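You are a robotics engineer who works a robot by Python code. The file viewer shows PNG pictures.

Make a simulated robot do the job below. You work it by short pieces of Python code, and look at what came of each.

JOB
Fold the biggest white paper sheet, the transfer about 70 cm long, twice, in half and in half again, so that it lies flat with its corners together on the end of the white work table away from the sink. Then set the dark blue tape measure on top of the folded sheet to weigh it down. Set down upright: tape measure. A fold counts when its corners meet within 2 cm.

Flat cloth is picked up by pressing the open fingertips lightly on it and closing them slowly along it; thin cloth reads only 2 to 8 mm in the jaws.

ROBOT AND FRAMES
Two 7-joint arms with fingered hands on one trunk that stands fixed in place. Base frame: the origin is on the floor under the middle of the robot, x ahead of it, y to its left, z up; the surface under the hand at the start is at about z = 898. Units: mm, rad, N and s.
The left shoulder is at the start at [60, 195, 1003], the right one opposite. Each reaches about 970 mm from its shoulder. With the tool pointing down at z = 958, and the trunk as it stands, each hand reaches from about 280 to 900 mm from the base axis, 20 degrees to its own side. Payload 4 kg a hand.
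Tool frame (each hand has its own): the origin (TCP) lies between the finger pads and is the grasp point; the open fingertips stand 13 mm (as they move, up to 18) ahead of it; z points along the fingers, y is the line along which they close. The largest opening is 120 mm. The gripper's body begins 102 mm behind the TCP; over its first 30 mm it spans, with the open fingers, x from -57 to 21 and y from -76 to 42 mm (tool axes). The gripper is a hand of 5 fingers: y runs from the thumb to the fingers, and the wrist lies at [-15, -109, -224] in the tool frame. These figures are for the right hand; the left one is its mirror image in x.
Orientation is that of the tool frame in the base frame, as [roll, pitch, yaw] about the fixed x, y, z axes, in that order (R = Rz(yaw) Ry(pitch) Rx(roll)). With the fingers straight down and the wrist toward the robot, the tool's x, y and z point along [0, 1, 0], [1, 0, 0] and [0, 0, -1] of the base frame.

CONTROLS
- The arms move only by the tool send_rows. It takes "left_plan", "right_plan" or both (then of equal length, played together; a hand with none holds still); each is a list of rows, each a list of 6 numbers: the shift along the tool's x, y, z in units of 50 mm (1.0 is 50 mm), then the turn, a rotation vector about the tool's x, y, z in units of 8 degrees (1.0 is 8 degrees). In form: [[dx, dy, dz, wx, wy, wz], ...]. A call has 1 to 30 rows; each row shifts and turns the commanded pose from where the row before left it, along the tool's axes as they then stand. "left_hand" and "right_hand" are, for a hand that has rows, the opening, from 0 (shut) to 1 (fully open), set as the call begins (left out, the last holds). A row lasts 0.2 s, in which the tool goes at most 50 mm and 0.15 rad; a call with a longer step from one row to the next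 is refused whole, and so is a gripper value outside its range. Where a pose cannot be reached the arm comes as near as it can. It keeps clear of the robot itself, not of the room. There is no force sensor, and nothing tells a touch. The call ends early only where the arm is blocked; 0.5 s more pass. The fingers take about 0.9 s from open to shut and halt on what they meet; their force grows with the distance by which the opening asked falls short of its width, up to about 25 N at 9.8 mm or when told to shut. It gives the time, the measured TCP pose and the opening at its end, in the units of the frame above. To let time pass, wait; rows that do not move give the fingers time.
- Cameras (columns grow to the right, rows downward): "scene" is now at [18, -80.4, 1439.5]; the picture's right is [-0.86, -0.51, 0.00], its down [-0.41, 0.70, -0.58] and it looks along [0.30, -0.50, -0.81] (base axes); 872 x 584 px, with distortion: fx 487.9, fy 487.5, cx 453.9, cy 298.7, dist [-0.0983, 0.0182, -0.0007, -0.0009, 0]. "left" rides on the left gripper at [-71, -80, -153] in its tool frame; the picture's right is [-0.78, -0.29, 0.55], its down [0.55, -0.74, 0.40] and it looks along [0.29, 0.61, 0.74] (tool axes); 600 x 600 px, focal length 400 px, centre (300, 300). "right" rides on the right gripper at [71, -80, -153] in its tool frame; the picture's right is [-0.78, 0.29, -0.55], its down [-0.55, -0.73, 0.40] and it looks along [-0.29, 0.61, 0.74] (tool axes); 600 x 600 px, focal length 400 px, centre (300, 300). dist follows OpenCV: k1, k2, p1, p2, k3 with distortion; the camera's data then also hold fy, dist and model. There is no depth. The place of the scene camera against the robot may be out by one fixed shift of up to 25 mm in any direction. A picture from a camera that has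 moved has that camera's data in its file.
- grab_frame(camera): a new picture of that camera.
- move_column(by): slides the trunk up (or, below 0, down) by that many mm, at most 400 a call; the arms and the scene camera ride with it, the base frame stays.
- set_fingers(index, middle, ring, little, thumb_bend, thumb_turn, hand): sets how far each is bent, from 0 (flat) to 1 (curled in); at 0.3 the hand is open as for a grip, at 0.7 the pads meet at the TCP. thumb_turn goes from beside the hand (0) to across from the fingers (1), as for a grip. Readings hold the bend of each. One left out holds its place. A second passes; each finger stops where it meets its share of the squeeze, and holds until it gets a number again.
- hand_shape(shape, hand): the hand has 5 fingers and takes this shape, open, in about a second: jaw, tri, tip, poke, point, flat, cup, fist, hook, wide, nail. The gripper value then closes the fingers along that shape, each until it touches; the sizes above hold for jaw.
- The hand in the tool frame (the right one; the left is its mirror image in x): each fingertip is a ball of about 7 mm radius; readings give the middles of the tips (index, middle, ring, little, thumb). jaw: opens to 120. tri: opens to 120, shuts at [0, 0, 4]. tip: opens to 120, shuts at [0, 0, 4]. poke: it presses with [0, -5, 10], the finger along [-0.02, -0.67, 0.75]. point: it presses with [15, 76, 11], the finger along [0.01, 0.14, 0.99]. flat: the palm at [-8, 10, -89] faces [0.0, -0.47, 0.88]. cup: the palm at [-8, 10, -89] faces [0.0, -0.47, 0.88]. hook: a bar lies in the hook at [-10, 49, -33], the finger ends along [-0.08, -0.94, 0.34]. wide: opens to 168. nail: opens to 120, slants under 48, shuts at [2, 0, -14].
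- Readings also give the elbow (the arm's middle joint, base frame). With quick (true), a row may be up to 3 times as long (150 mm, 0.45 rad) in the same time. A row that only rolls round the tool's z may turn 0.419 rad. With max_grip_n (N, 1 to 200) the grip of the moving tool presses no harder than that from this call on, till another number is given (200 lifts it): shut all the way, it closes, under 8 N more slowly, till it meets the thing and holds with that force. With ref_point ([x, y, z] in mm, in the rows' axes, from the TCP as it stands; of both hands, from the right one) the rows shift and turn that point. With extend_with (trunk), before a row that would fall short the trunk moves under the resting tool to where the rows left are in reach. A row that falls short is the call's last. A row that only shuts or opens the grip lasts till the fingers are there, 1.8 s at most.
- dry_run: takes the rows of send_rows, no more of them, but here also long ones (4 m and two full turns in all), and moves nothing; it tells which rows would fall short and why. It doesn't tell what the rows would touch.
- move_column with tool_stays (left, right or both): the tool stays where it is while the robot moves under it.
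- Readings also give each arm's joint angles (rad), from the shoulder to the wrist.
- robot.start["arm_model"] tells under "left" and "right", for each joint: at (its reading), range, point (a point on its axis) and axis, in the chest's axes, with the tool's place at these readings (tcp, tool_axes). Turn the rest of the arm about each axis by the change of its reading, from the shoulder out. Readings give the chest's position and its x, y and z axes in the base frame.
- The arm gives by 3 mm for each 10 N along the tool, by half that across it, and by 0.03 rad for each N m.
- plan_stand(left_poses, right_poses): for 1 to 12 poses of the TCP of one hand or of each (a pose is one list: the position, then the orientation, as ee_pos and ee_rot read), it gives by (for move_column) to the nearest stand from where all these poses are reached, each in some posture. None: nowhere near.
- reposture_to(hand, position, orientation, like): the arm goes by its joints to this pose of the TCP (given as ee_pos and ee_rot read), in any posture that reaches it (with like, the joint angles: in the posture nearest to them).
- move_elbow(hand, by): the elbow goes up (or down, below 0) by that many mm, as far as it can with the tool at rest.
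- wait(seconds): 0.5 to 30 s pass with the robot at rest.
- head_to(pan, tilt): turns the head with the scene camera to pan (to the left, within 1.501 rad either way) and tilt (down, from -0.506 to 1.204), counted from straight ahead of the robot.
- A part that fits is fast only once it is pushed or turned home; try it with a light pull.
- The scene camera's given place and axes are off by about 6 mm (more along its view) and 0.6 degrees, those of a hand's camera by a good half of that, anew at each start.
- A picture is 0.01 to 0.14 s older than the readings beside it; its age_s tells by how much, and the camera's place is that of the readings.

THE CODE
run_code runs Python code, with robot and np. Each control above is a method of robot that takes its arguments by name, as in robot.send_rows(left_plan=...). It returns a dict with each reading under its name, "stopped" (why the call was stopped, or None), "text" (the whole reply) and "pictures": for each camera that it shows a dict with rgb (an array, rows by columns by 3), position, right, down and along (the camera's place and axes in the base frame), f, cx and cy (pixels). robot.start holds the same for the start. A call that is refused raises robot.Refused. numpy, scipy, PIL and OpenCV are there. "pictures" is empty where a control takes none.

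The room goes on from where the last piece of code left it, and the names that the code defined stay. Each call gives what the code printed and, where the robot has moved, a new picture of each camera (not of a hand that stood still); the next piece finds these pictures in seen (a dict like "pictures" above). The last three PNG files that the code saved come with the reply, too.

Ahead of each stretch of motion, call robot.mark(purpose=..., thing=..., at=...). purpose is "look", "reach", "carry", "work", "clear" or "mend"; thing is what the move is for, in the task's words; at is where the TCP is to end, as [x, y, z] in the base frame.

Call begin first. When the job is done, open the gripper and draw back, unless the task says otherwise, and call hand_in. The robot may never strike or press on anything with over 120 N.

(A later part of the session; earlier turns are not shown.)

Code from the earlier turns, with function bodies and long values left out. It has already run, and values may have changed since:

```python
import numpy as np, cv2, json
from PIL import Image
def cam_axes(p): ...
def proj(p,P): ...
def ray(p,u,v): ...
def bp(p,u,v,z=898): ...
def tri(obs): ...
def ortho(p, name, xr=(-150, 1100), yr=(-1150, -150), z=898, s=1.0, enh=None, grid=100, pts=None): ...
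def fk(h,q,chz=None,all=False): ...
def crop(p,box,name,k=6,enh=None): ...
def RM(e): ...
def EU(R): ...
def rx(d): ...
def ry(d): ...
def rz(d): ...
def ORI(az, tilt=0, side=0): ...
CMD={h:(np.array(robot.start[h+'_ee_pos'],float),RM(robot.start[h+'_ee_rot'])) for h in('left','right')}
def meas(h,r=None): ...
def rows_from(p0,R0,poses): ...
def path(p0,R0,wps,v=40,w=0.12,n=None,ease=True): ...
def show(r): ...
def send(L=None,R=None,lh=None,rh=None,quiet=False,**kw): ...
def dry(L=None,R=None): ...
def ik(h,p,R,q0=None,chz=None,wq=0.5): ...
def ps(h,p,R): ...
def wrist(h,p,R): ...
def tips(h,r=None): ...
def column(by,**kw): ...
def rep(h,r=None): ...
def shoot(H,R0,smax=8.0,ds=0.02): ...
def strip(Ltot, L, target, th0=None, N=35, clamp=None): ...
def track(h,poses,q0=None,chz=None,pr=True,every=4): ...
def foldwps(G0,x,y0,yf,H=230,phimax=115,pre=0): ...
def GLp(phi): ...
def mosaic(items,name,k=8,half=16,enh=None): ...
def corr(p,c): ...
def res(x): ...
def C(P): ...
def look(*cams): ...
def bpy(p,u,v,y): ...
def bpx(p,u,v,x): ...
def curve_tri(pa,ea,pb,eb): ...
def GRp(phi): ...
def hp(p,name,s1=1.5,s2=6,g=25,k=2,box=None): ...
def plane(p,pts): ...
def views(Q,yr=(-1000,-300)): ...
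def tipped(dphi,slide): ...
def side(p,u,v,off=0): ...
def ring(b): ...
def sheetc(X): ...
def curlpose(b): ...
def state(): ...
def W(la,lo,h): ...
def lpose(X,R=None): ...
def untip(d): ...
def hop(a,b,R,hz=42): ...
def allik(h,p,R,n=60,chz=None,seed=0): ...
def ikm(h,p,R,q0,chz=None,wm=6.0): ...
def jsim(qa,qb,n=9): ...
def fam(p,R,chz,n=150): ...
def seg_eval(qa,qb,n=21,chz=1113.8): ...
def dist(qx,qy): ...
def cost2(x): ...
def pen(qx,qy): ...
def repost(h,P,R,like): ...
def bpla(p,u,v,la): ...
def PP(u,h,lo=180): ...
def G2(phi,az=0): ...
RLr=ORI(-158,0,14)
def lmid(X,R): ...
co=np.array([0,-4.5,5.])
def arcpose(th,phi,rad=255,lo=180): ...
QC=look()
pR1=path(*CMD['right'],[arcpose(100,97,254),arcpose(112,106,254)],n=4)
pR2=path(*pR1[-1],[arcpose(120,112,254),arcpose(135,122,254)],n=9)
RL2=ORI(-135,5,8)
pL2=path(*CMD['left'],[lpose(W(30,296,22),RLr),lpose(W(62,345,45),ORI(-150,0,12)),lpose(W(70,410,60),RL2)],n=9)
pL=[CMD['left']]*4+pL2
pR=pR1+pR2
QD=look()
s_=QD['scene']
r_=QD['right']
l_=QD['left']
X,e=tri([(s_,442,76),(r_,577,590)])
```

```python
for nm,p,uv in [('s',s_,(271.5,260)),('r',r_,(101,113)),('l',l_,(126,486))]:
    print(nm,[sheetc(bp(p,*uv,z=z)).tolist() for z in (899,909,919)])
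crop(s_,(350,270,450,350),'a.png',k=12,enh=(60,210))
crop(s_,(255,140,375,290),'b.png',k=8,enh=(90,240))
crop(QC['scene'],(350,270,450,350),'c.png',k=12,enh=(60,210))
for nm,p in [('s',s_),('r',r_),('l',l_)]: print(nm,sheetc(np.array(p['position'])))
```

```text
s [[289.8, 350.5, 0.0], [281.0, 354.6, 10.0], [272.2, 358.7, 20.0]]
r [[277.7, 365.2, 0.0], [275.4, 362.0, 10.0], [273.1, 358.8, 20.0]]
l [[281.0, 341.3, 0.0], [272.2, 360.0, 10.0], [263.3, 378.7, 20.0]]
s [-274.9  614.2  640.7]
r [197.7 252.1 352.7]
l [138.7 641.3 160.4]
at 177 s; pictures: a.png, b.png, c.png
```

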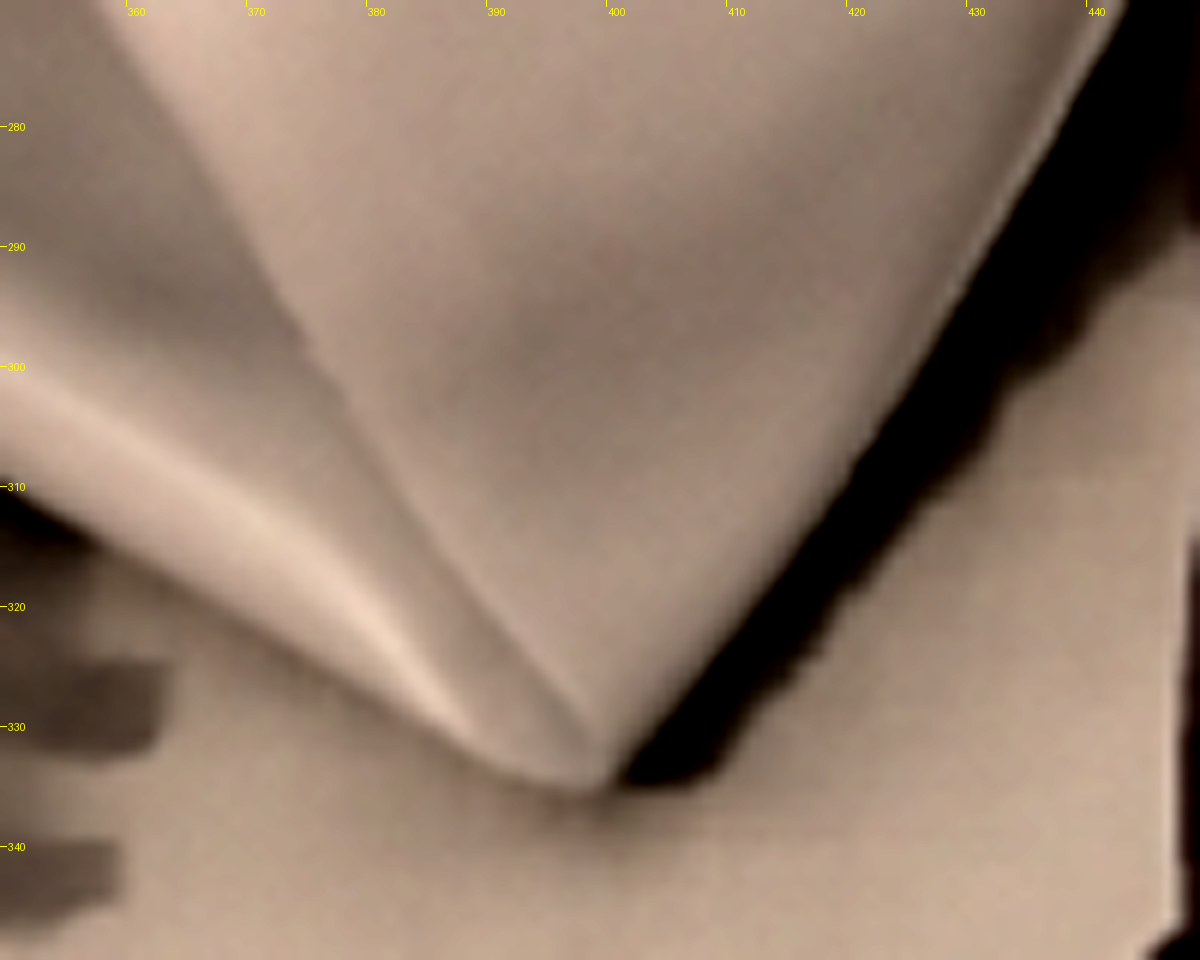

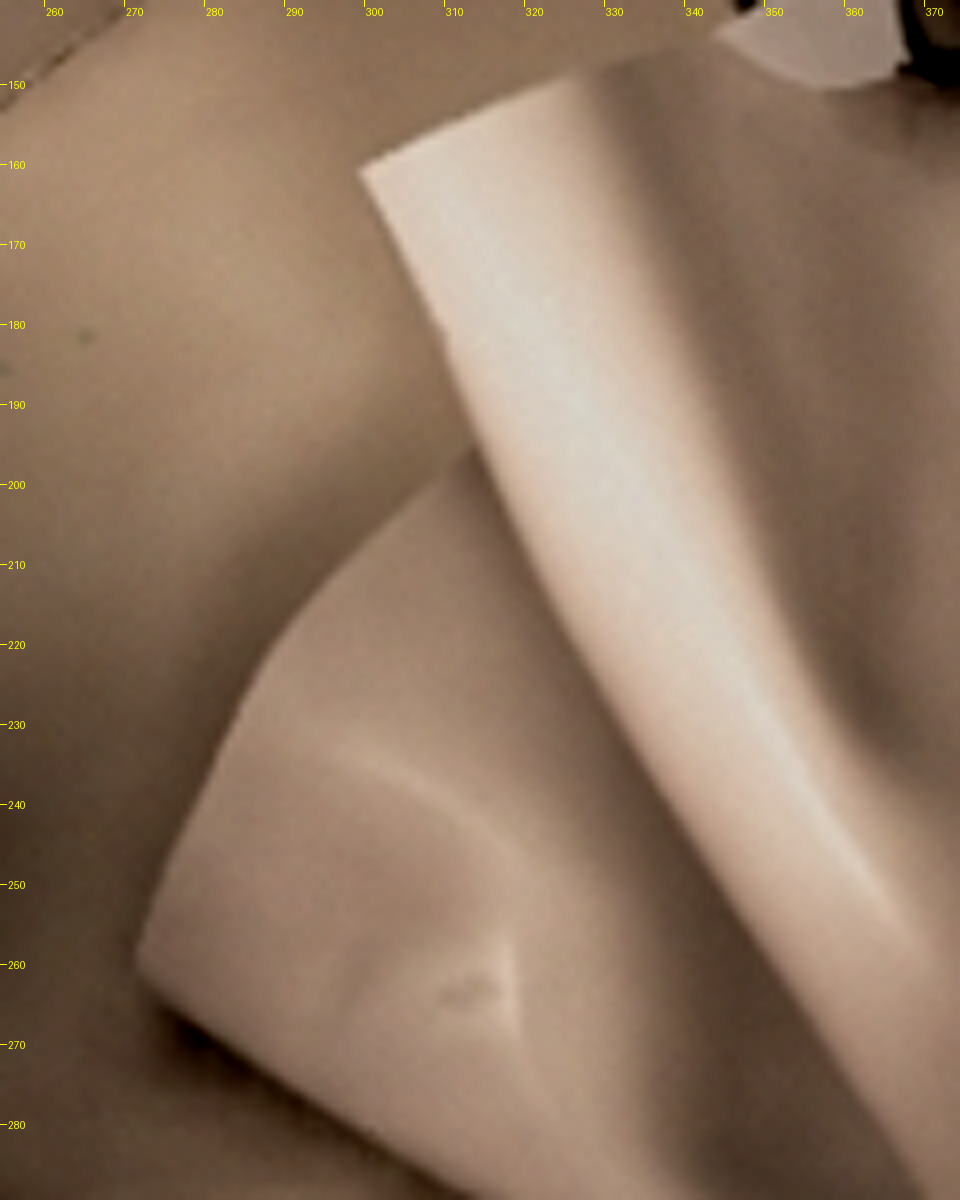

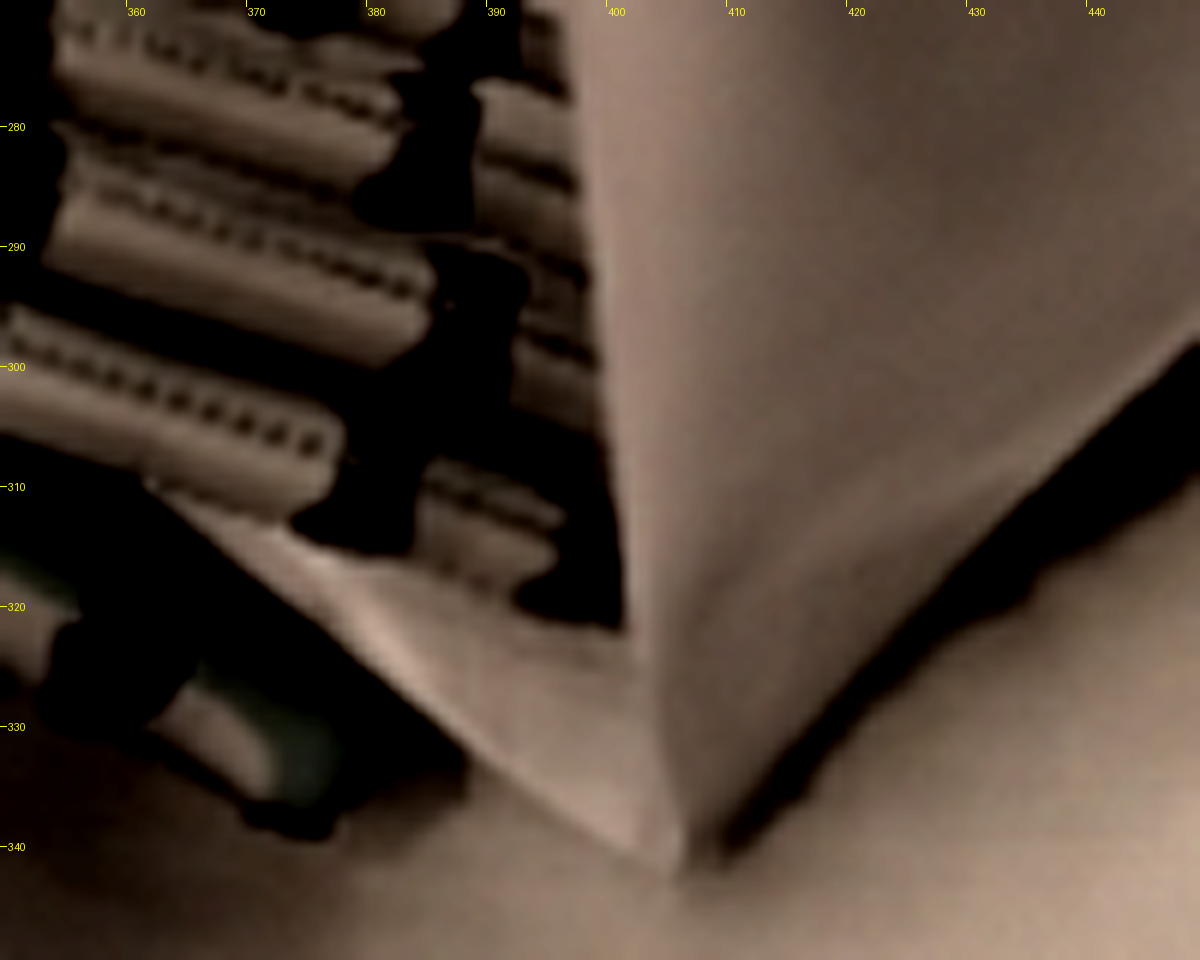

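```python
RLf=ORI(-93,20)
Lp=lpose(W(240,328,2.5),RLf)
pL=path(*CMD['left'],[lpose(W(170,385,70),ORI(-110,14,3)),lpose(W(238,332,58),RLf),lpose(W(240,329,25),RLf),Lp],v=30,w=0.1)
print(len(pL),dry(L=pL))
robot.mark(purpose='work',thing='near corner of the transfer sheet, smoothing it for the second fold',at=[float(v) for v in Lp[0]])
r=send(L=pL); rep('left'); print([sheetc(t).tolist() for t in tips('left')])
QE=look()
crop(QE['scene'],(230,60,600,380),'a.png',k=3,enh=(60,210))
Image.fromarray(QE['right']['rgb']).resize((1000,1000),Image.BICUBIC).save('b.png')
```

```text
11 every row is in reach
left fingertips at the last pose, as now bent (base frame): [[492.0, -388.0, 901.0], [514.0, -401.0, 899.0], [536.0, -392.0, 901.0], [562.0, -365.0, 906.0], [459.0, -338.0, 912.0]]
left [ 510.5 -289.   838.2] [ 2.779e+00  2.000e-03 -5.000e-02] w 0.0 err [ 1.6 -0.9  3.9] 0.8 q [-0.42  1.15  0.09  1.71 -1.6  -0.53  0.5 ] elb [ 368.  104. 1266.]
right [ 446.2 -546.6 1080.8] [-2.583 -0.003  1.483] w 0.0 err [ 0.1 -1.2  0.3] 0.2 q [ 0.94  0.28  0.6   1.51 -0.48  1.22 -0.18] elb [ 153. -391. 1393.]
clock 180.0 chest [3.4, -0.7, 1113.0] stopped None
left [ 510.5 -289.   838.2] err [ 1.6 -0.9  3.9] w 0.0 tipz [905.8 904.2 905.1 908.7 914.7] tool [[-12.5, 118.4, -27.4], [11.4, 130.3, -21.2], [-47.7, 75.4, -53.1]]
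[[218.3, 339.7, 6.8], [242.6, 327.2, 5.2], [264.1, 339.7, 6.1], [286.3, 368.9, 9.7], [181.3, 387.6, 15.7]]
at 180 s; pictures: scene, left, a.png, b.png
```

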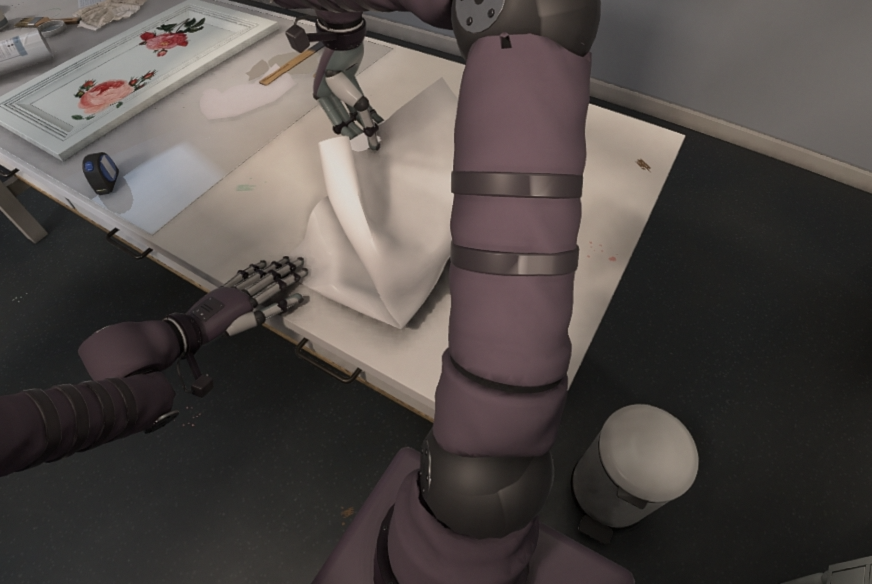

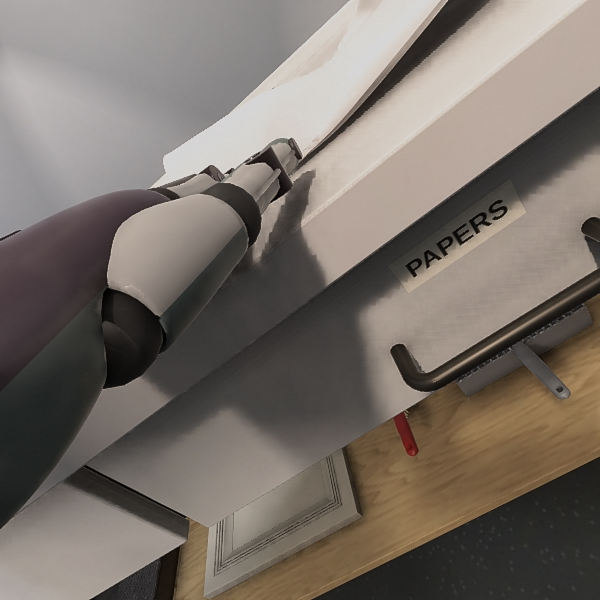

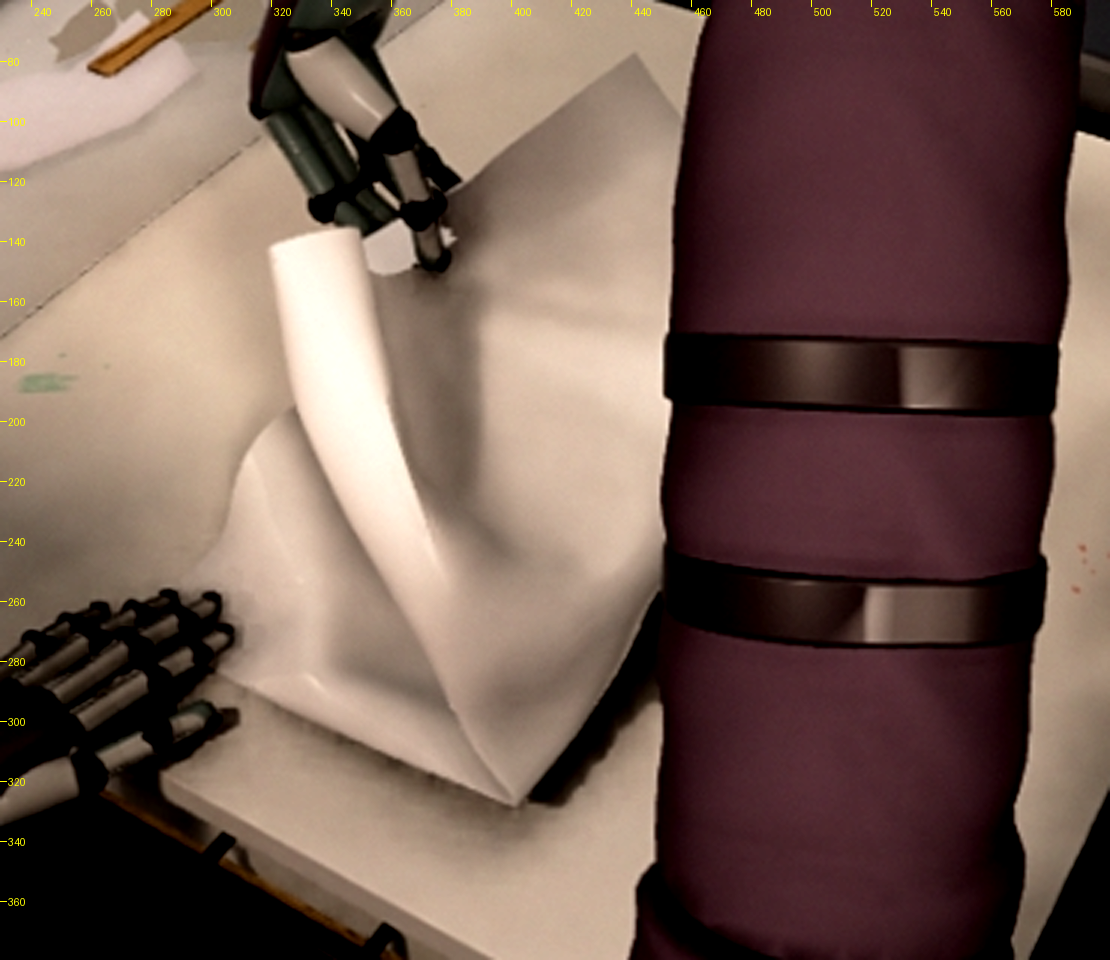

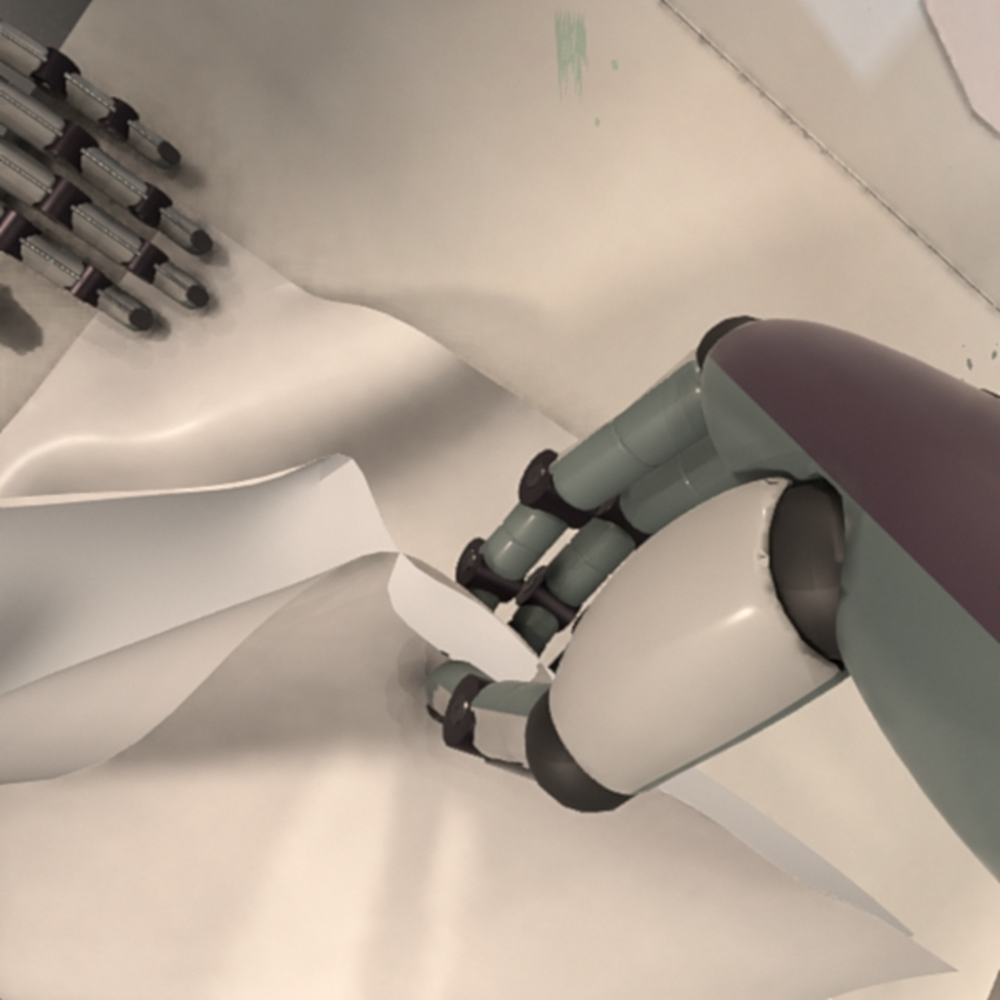

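```python
s_=QE['scene']; r_=QE['right']
def curve3(pa,ca,pb,cb,zs=np.arange(890,1250,0.5)):
    cb=np.array(cb,float); t=np.linspace(0,len(cb)-1,400); cbd=np.stack([np.interp(t,range(len(cb)),cb[:,i]) for i in (0,1)],1)
    out=[]
    for u,v in ca:
        d=ray(pa,u,v); o=np.array(pa['position']); X=o+np.outer((zs-o[2])/d[2],d)
        uv=proj(pb,X); D=np.linalg.norm(uv[:,None]-cbd[None],axis=2).min(1); i=D.argmin()
        out.append((sheetc(X[i]).tolist(),round(D[i],1)))
    return out
cr=np.array([(215,225),(300,290),(345,303),(385,312),(430,340),(500,388),(575,437)])*.6
cs=np.array([(195,570),(220,530),(232,490),(242,460),(265,430),(297,405)])/3+[230,60]
for o in curve3(s_,cs,r_,cr,np.arange(890,1000,.5)): print(o)
for uv in cr: print([sheetc(bp(r_,*uv,z=z)).tolist() for z in (899,919,939)])
crop(r_,(100,120,380,320),'a.png',k=5,enh=(110,220))
crop(s_,(280,120,420,300),'b.png',k=7,enh=(90,230))
print('kink',[sheetc(bp(s_,401,328,z=z)).tolist() for z in (909,919,929)])
X,e=tri([(s_,441,77),(r_,573,582)]); print('Ctop',sheetc(X),e)
print('inner C',[sheetc(bp(r_,547,561,z=z)).tolist() for z in (1085,1095,1105,1115)])
```

```text
([276.0, 308.7, -4.0], np.float64(0.1))
([274.3, 284.9, 10.5], np.float64(0.0))
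([277.7, 266.6, 26.5], np.float64(0.1))
([282.4, 250.8, 35.5], np.float64(0.1))
([282.3, 229.5, 43.0], np.float64(0.1))
([284.6, 200.8, 40.0], np.float64(0.2))
[[276.0, 338.2, 0.0], [271.5, 333.2, 20.0], [267.0, 328.2, 40.0]]
[[274.8, 290.8, 0.0], [270.4, 288.5, 20.0], [266.0, 286.2, 40.0]]
[[283.2, 270.0, 0.0], [278.3, 268.9, 20.0], [273.4, 267.8, 40.0]]
[[292.0, 251.5, 0.0], [286.6, 251.4, 20.0], [281.2, 251.4, 40.0]]
[[294.5, 224.6, 0.0], [289.0, 226.0, 20.0], [283.4, 227.5, 40.0]]
[[296.7, 178.8, 0.0], [291.0, 182.8, 20.0], [285.3, 186.9, 40.0]]
[[300.3, 126.5, 0.0], [294.4, 133.5, 20.0], [288.6, 140.5, 40.0]]
kink [[15.0, 333.1, 10.0], [10.4, 337.6, 20.0], [5.8, 342.1, 30.0]]
Ctop [177.6   0.6 208.4] [array([-0.1,  0.7]), array([2.5, 1.4])]
inner C [[177.4, -8.5, 186.0], [178.6, 7.1, 196.0], [179.8, 22.7, 206.0], [180.9, 38.3, 216.0]]
at 180 s; pictures: a.png, b.png
```

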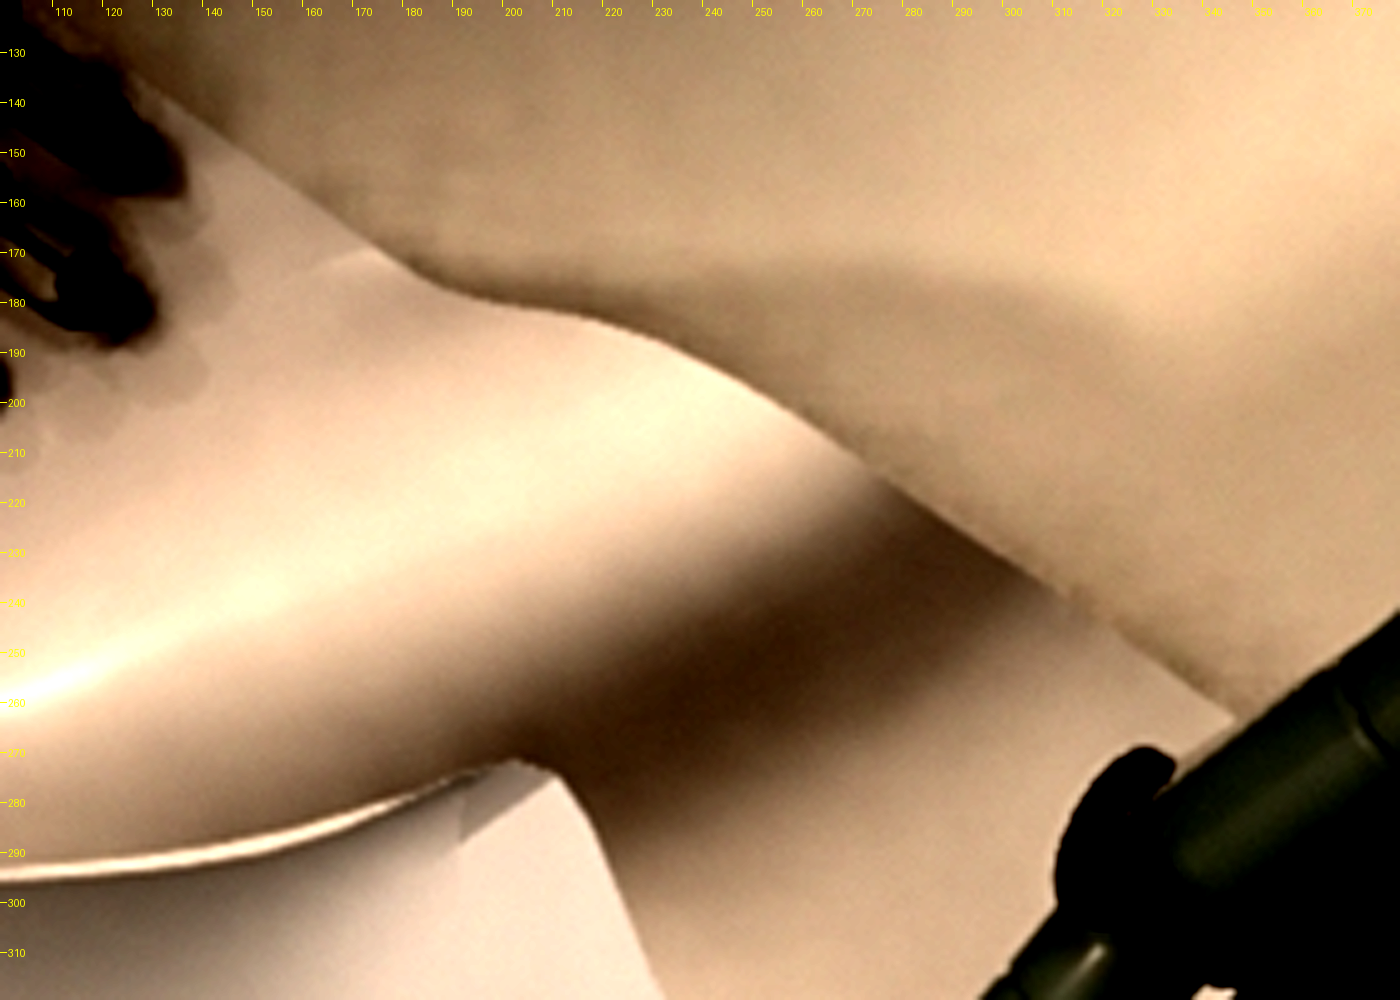

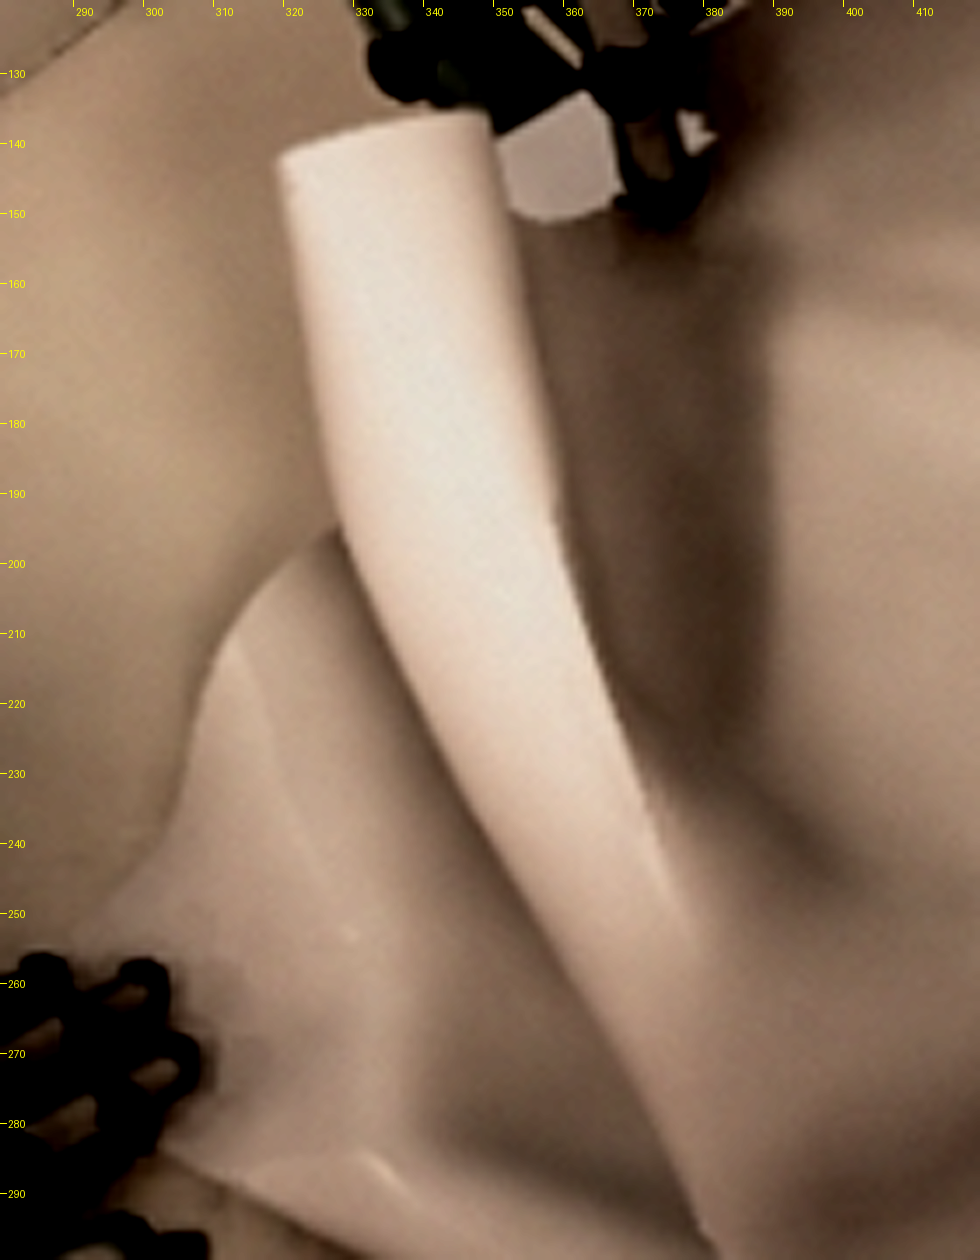

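```python
def cpose(la,lo,h,phi,az=0):
    R=G2(phi); R=rz(az)@R
    return (W(la,lo,h)-R@co,R)
keys=[cpose(220,186,127,131,1),cpose(246,193,70,138,2),cpose(254,186,31,141,2)]
pR=path(*CMD['right'],keys,v=26,w=0.1); print(len(pR),dry(R=pR))
robot.mark(purpose='work',thing='second fold of the transfer sheet',at=[float(v) for v in keys[-1][0]])
r=send(R=pR); rep('right')
QF=look()
crop(QF['scene'],(230,60,600,380),'a.png',k=3,enh=(60,210))
Image.fromarray(QF['left']['rgb']).save('b.png')
```

```text
8 every row is in reach
right fingertips at the last pose, as now bent (base frame): [[519.0, -538.0, 924.0], [519.0, -557.0, 925.0], [521.0, -573.0, 930.0], [533.0, -588.0, 938.0], [511.0, -545.0, 937.0]]
left [ 509.8 -289.2  839.9] [ 2.769e+00  1.000e-03 -5.100e-02] w 0.0 err [ 0.9 -1.1  5.6] 1.4 q [-0.41  1.15  0.09  1.72 -1.58 -0.53  0.48] elb [ 365.  103. 1263.]
right [ 521.1 -546.4  929.6] [-2.250e+00 -1.000e-03  1.514e+00] w 0.0 err [-0.9 -0.6 -0. ] 0.3 q [ 0.7   0.88  0.52  1.03 -0.78  1.49 -0.08] elb [ 294. -427. 1241.]
clock 183.9 chest [2.8, -0.6, 1113.0] stopped None
right [ 521.1 -546.4  929.6] err [-0.9 -0.6 -0. ] w 0.0 tipz [924.8 925.1 927.7 937.3 937.8] tool [[6.9, 1.6, 5.7], [-11.9, 2.1, 4.5], [0.4, -13.4, 3.6]]
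at 184 s; pictures: scene, right, a.png, b.png
```

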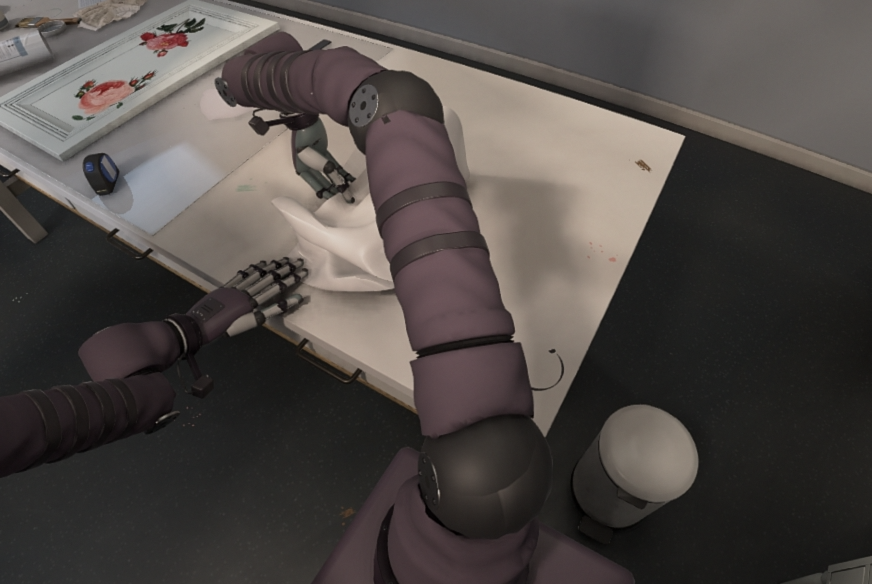

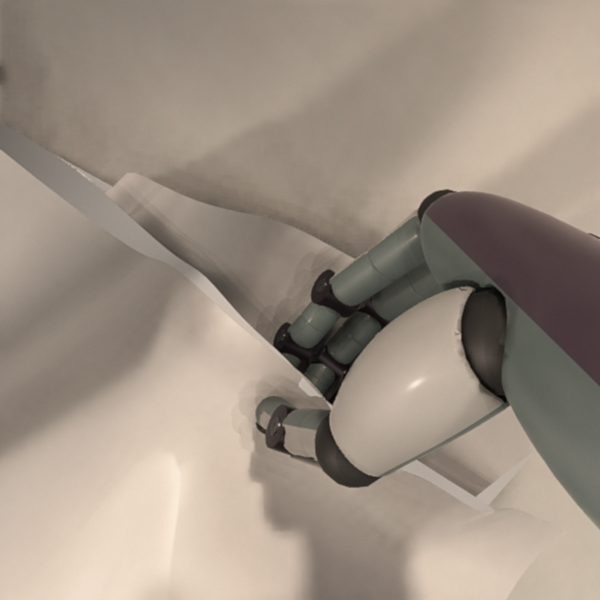

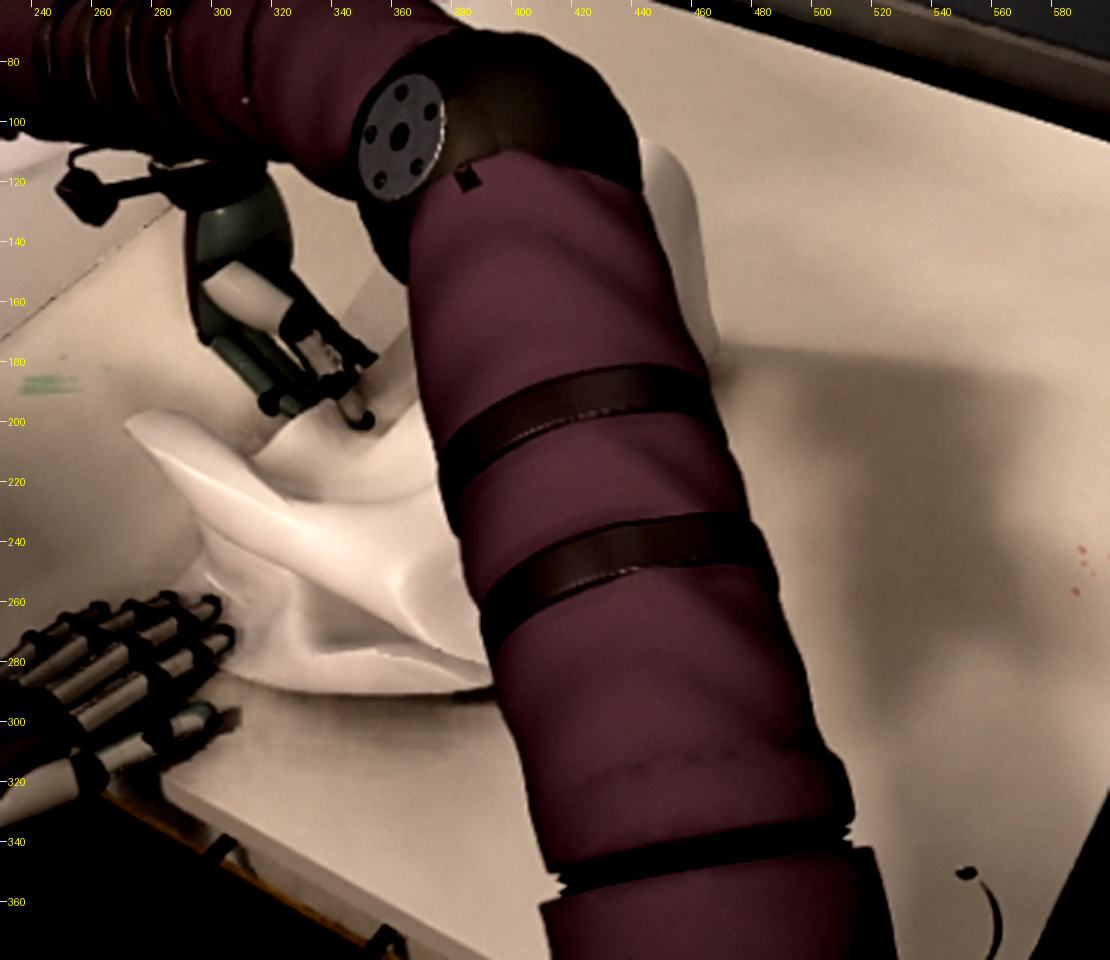

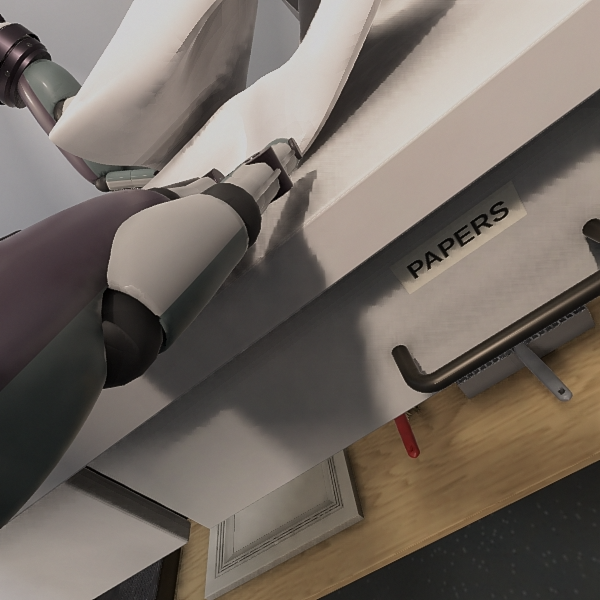

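```python
s_=QF['scene']; r_=QF['right']; l_=QF['left']
crop(s_,(255,95,480,310),'a.png',k=6,enh=(70,240))
crop(l_,(0,0,460,260),'b.png',k=3,enh=(40,250))
crop(r_,(0,100,600,600),'c.png',k=2,enh=(70,220))
X,e=tri([(s_,270,202),(l_,50,135)]); print('B',sheetc(X),e)
cs=[(303,284),(330,289),(360,291),(390,289)]
cl=[(303,158),(330,115),(355,62),(378,0)]
for o in curve3(s_,cs,l_,cl,np.arange(890,1050,.5)): print(o)
for uv in [(468,177),(460,125),(447,106)]:
    print(uv,[sheetc(bp(s_,*uv,z=z)).tolist() for z in (899,939,979,1019)])
```

```text
B [296.6 307.3  99.3] [array([1.4, 0.5]), array([-4. ,  0.7])]
([195.6, 362.0, 16.5], np.float64(45.6))
([160.3, 338.9, 5.0], np.float64(0.2))
([101.9, 325.2, 30.0], np.float64(6.9))
([77.1, 284.5, 10.0], np.float64(46.0))
(468, 177) [[133.8, -25.5, 0.0], [108.4, 14.4, 40.0], [83.0, 54.2, 80.0], [57.6, 94.1, 120.0]]
(460, 125) [[246.1, -160.5, 0.0], [213.7, -112.2, 40.0], [181.3, -63.9, 80.0], [148.8, -15.7, 120.0]]
(447, 106) [[312.8, -204.4, 0.0], [276.2, -153.4, 40.0], [239.6, -102.4, 80.0], [203.1, -51.4, 120.0]]
at 184 s; pictures: a.png, b.png, c.png
```

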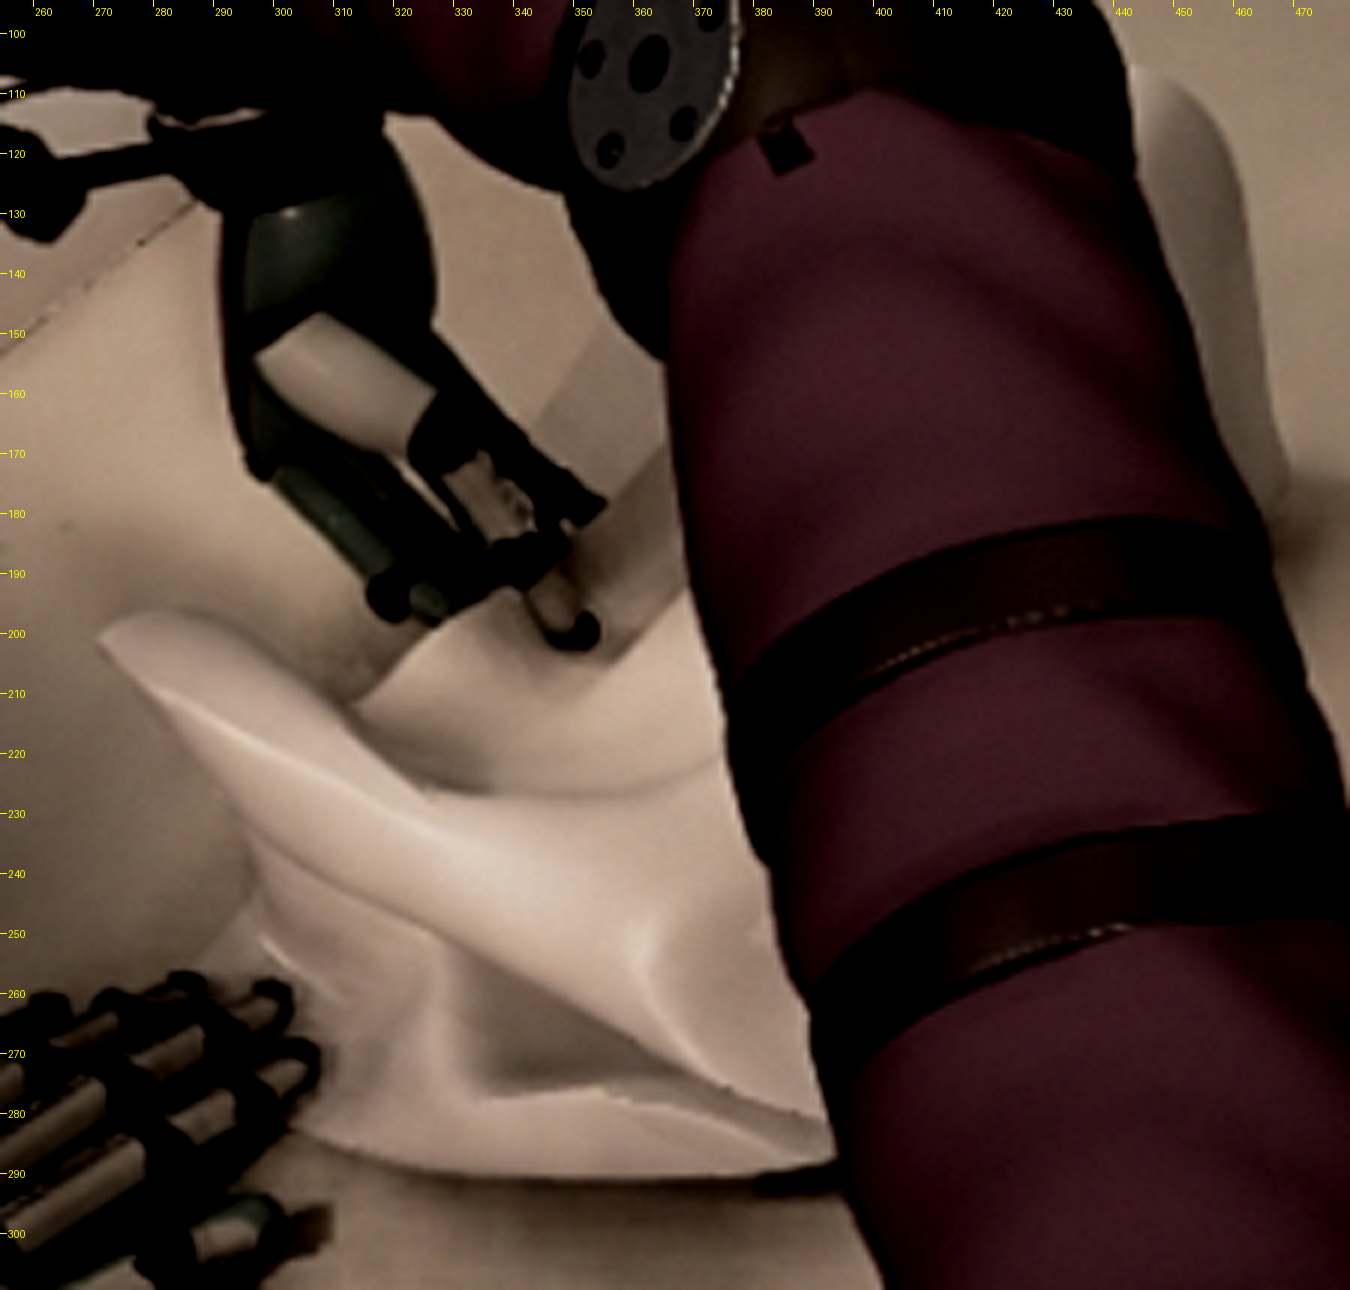

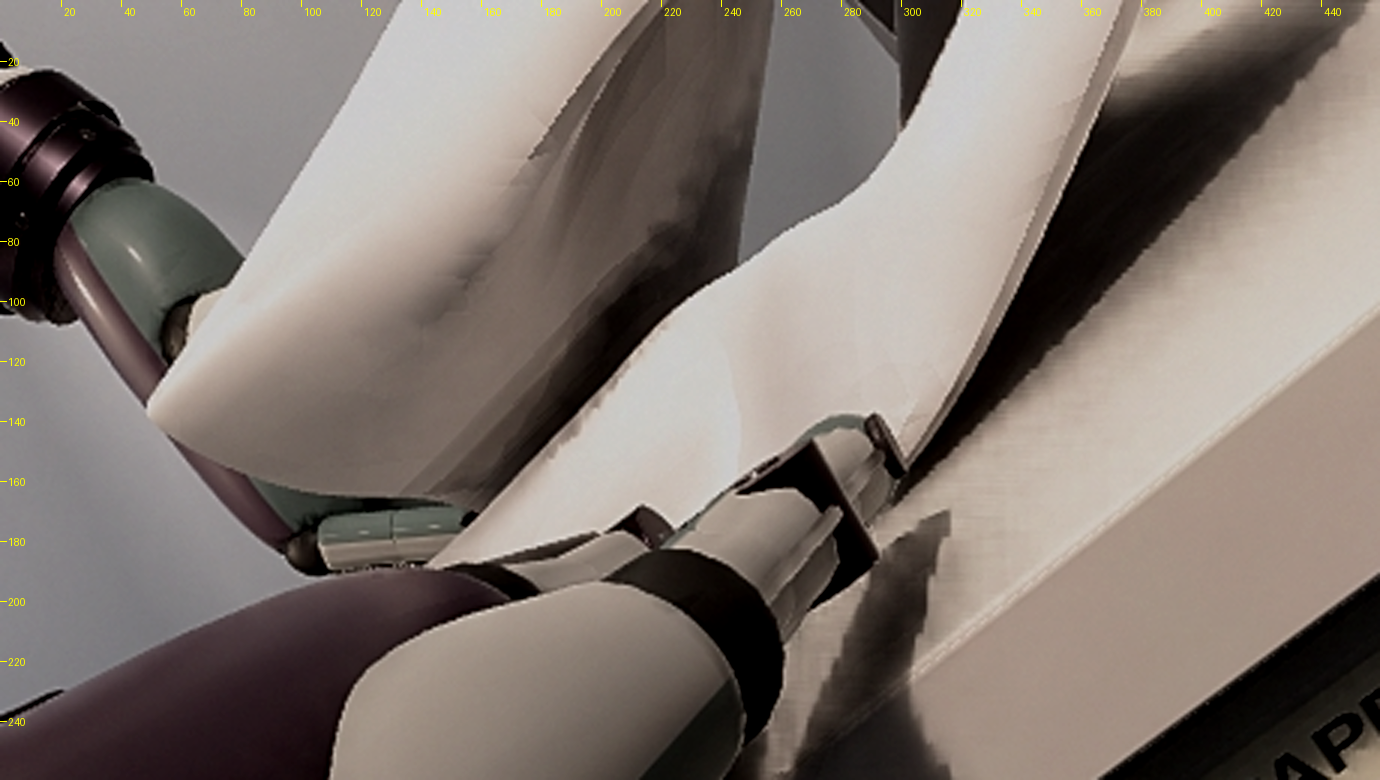

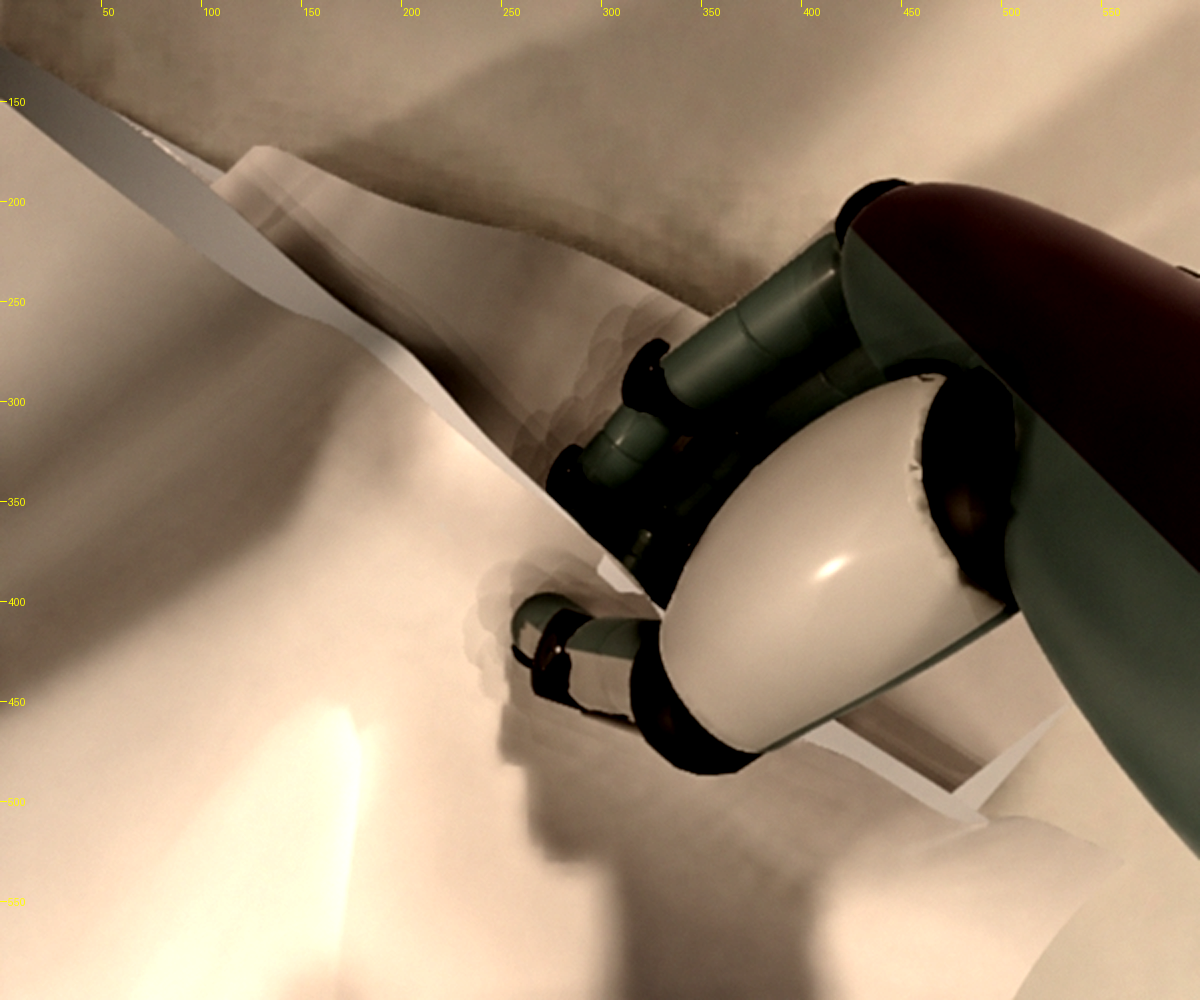

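```python
pR=path(*CMD['right'],[cpose(248,187,60,139,1),cpose(236,186,95,135,1)],n=5)
RL3=ORI(-95,-5)
pl0,Rl0=CMD['left']
pL=[CMD['left']]*4+path(pl0,Rl0,[(pl0+[0,25,22],Rl0),lpose(W(170,415,70),ORI(-95,10)),lpose(W(75,410,115),RL3)],v=32,w=0.1)
print(len(pL),dry(L=pL,R=pR+[pR[-1]]*(len(pL)-5)))
o=track('left',pL,every=4)
print(sheetc(pL[-1][0]+RL3@[-71,-80,-153]))
```

```text
14 every row is in reach
left fingertips at the last pose, as now bent (base frame): [[335.0, -293.0, 1019.0], [357.0, -306.0, 1012.0], [379.0, -298.0, 1018.0], [405.0, -277.0, 1035.0], [303.0, -251.0, 1050.0]]
right fingertips at the last pose, as now bent (base frame): [[502.0, -537.0, 989.0], [501.0, -556.0, 990.0], [502.0, -571.0, 993.0], [513.0, -587.0, 1004.0], [492.0, -543.0, 1001.0]]
   0 [ 509. -288.  834.] e 0 [-0.42  1.16  0.08  1.7  -1.61 -0.52  0.52] elb [ 367.   98. 1261.] wr [ 533. -110. 1007.]
   4 [ 509. -275.  846.] e 0 [-0.41  1.12  0.07  1.74 -1.62 -0.54  0.53] elb [ 364.  108. 1273.] wr [ 533.  -98. 1019.]
   8 [ 459. -189.  916.] e 0 [-0.49  0.78 -0.06  2.04 -1.84 -0.52  0.74] elb [ 302.  152. 1368.] wr [ 486.  -41. 1114.]
   12 [ 369. -176.  992.] e 0 [-0.93  0.54 -0.35  2.15 -2.29 -0.53  1.37] elb [ 196.  141. 1436.] wr [ 393.  -82. 1222.]
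   13 [ 357. -176. 1001.] e 0 [-1.    0.52 -0.39  2.15 -2.35 -0.55  1.46] elb [ 183.  140. 1441.] wr [ 380.  -89. 1233.]
[ -6.8 606.9 261.4]
at 184 s; pictures: scene
```

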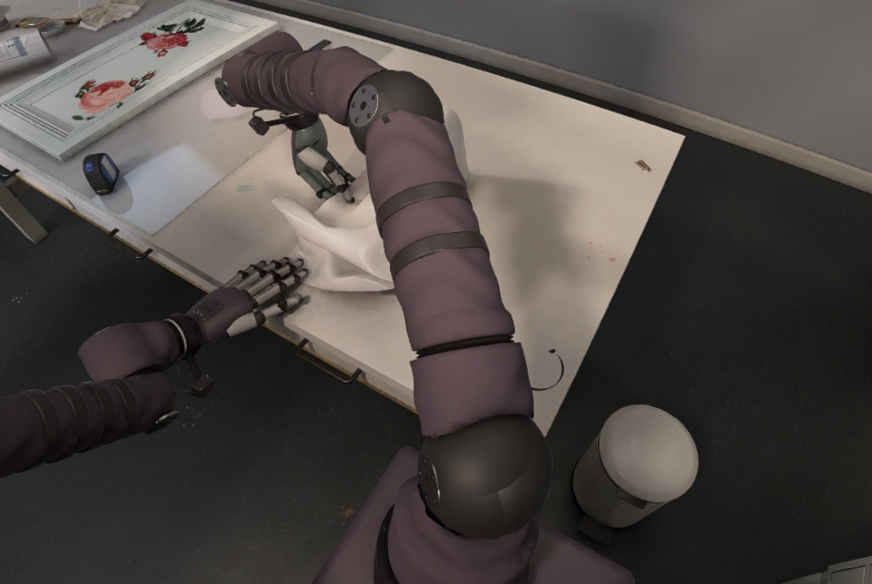

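```python
pL=[CMD['left']]*4+path(pl0,Rl0,[(pl0+[0,3,18],Rl0),lpose(W(190,400,62),ORI(-95,13)),lpose(W(75,405,115),RL3)],v=32,w=0.1)
robot.mark(purpose='mend',thing='second fold of the transfer sheet, sprung open at the kink',at=[float(v) for v in pL[-1][0]])
r=send(L=pL,R=pR)
QG=look()
crop(QG['scene'],(230,60,600,380),'a.png',k=3,enh=(60,210))
```

```text
left [ 357.5 -179.2 1003.6] [-3.055  0.    -0.082] w 0.0 err [0.8 1.5 2.6] 0.3 q [-1.    0.51 -0.39  2.15 -2.36 -0.55  1.48] elb [ 180.  142. 1443.]
right [ 503.1 -545.3  993.6] [-2.356e+00 -2.000e-03  1.500e+00] w 0.0 err [-1.  -1.  -0.8] 0.1 q [ 0.77  0.67  0.57  1.22 -0.72  1.43 -0.06] elb [ 250. -429. 1301.]
clock 187.4 chest [2.4, -0.7, 1113.0] stopped None
at 188 s; pictures: scene, right, left, a.png
```

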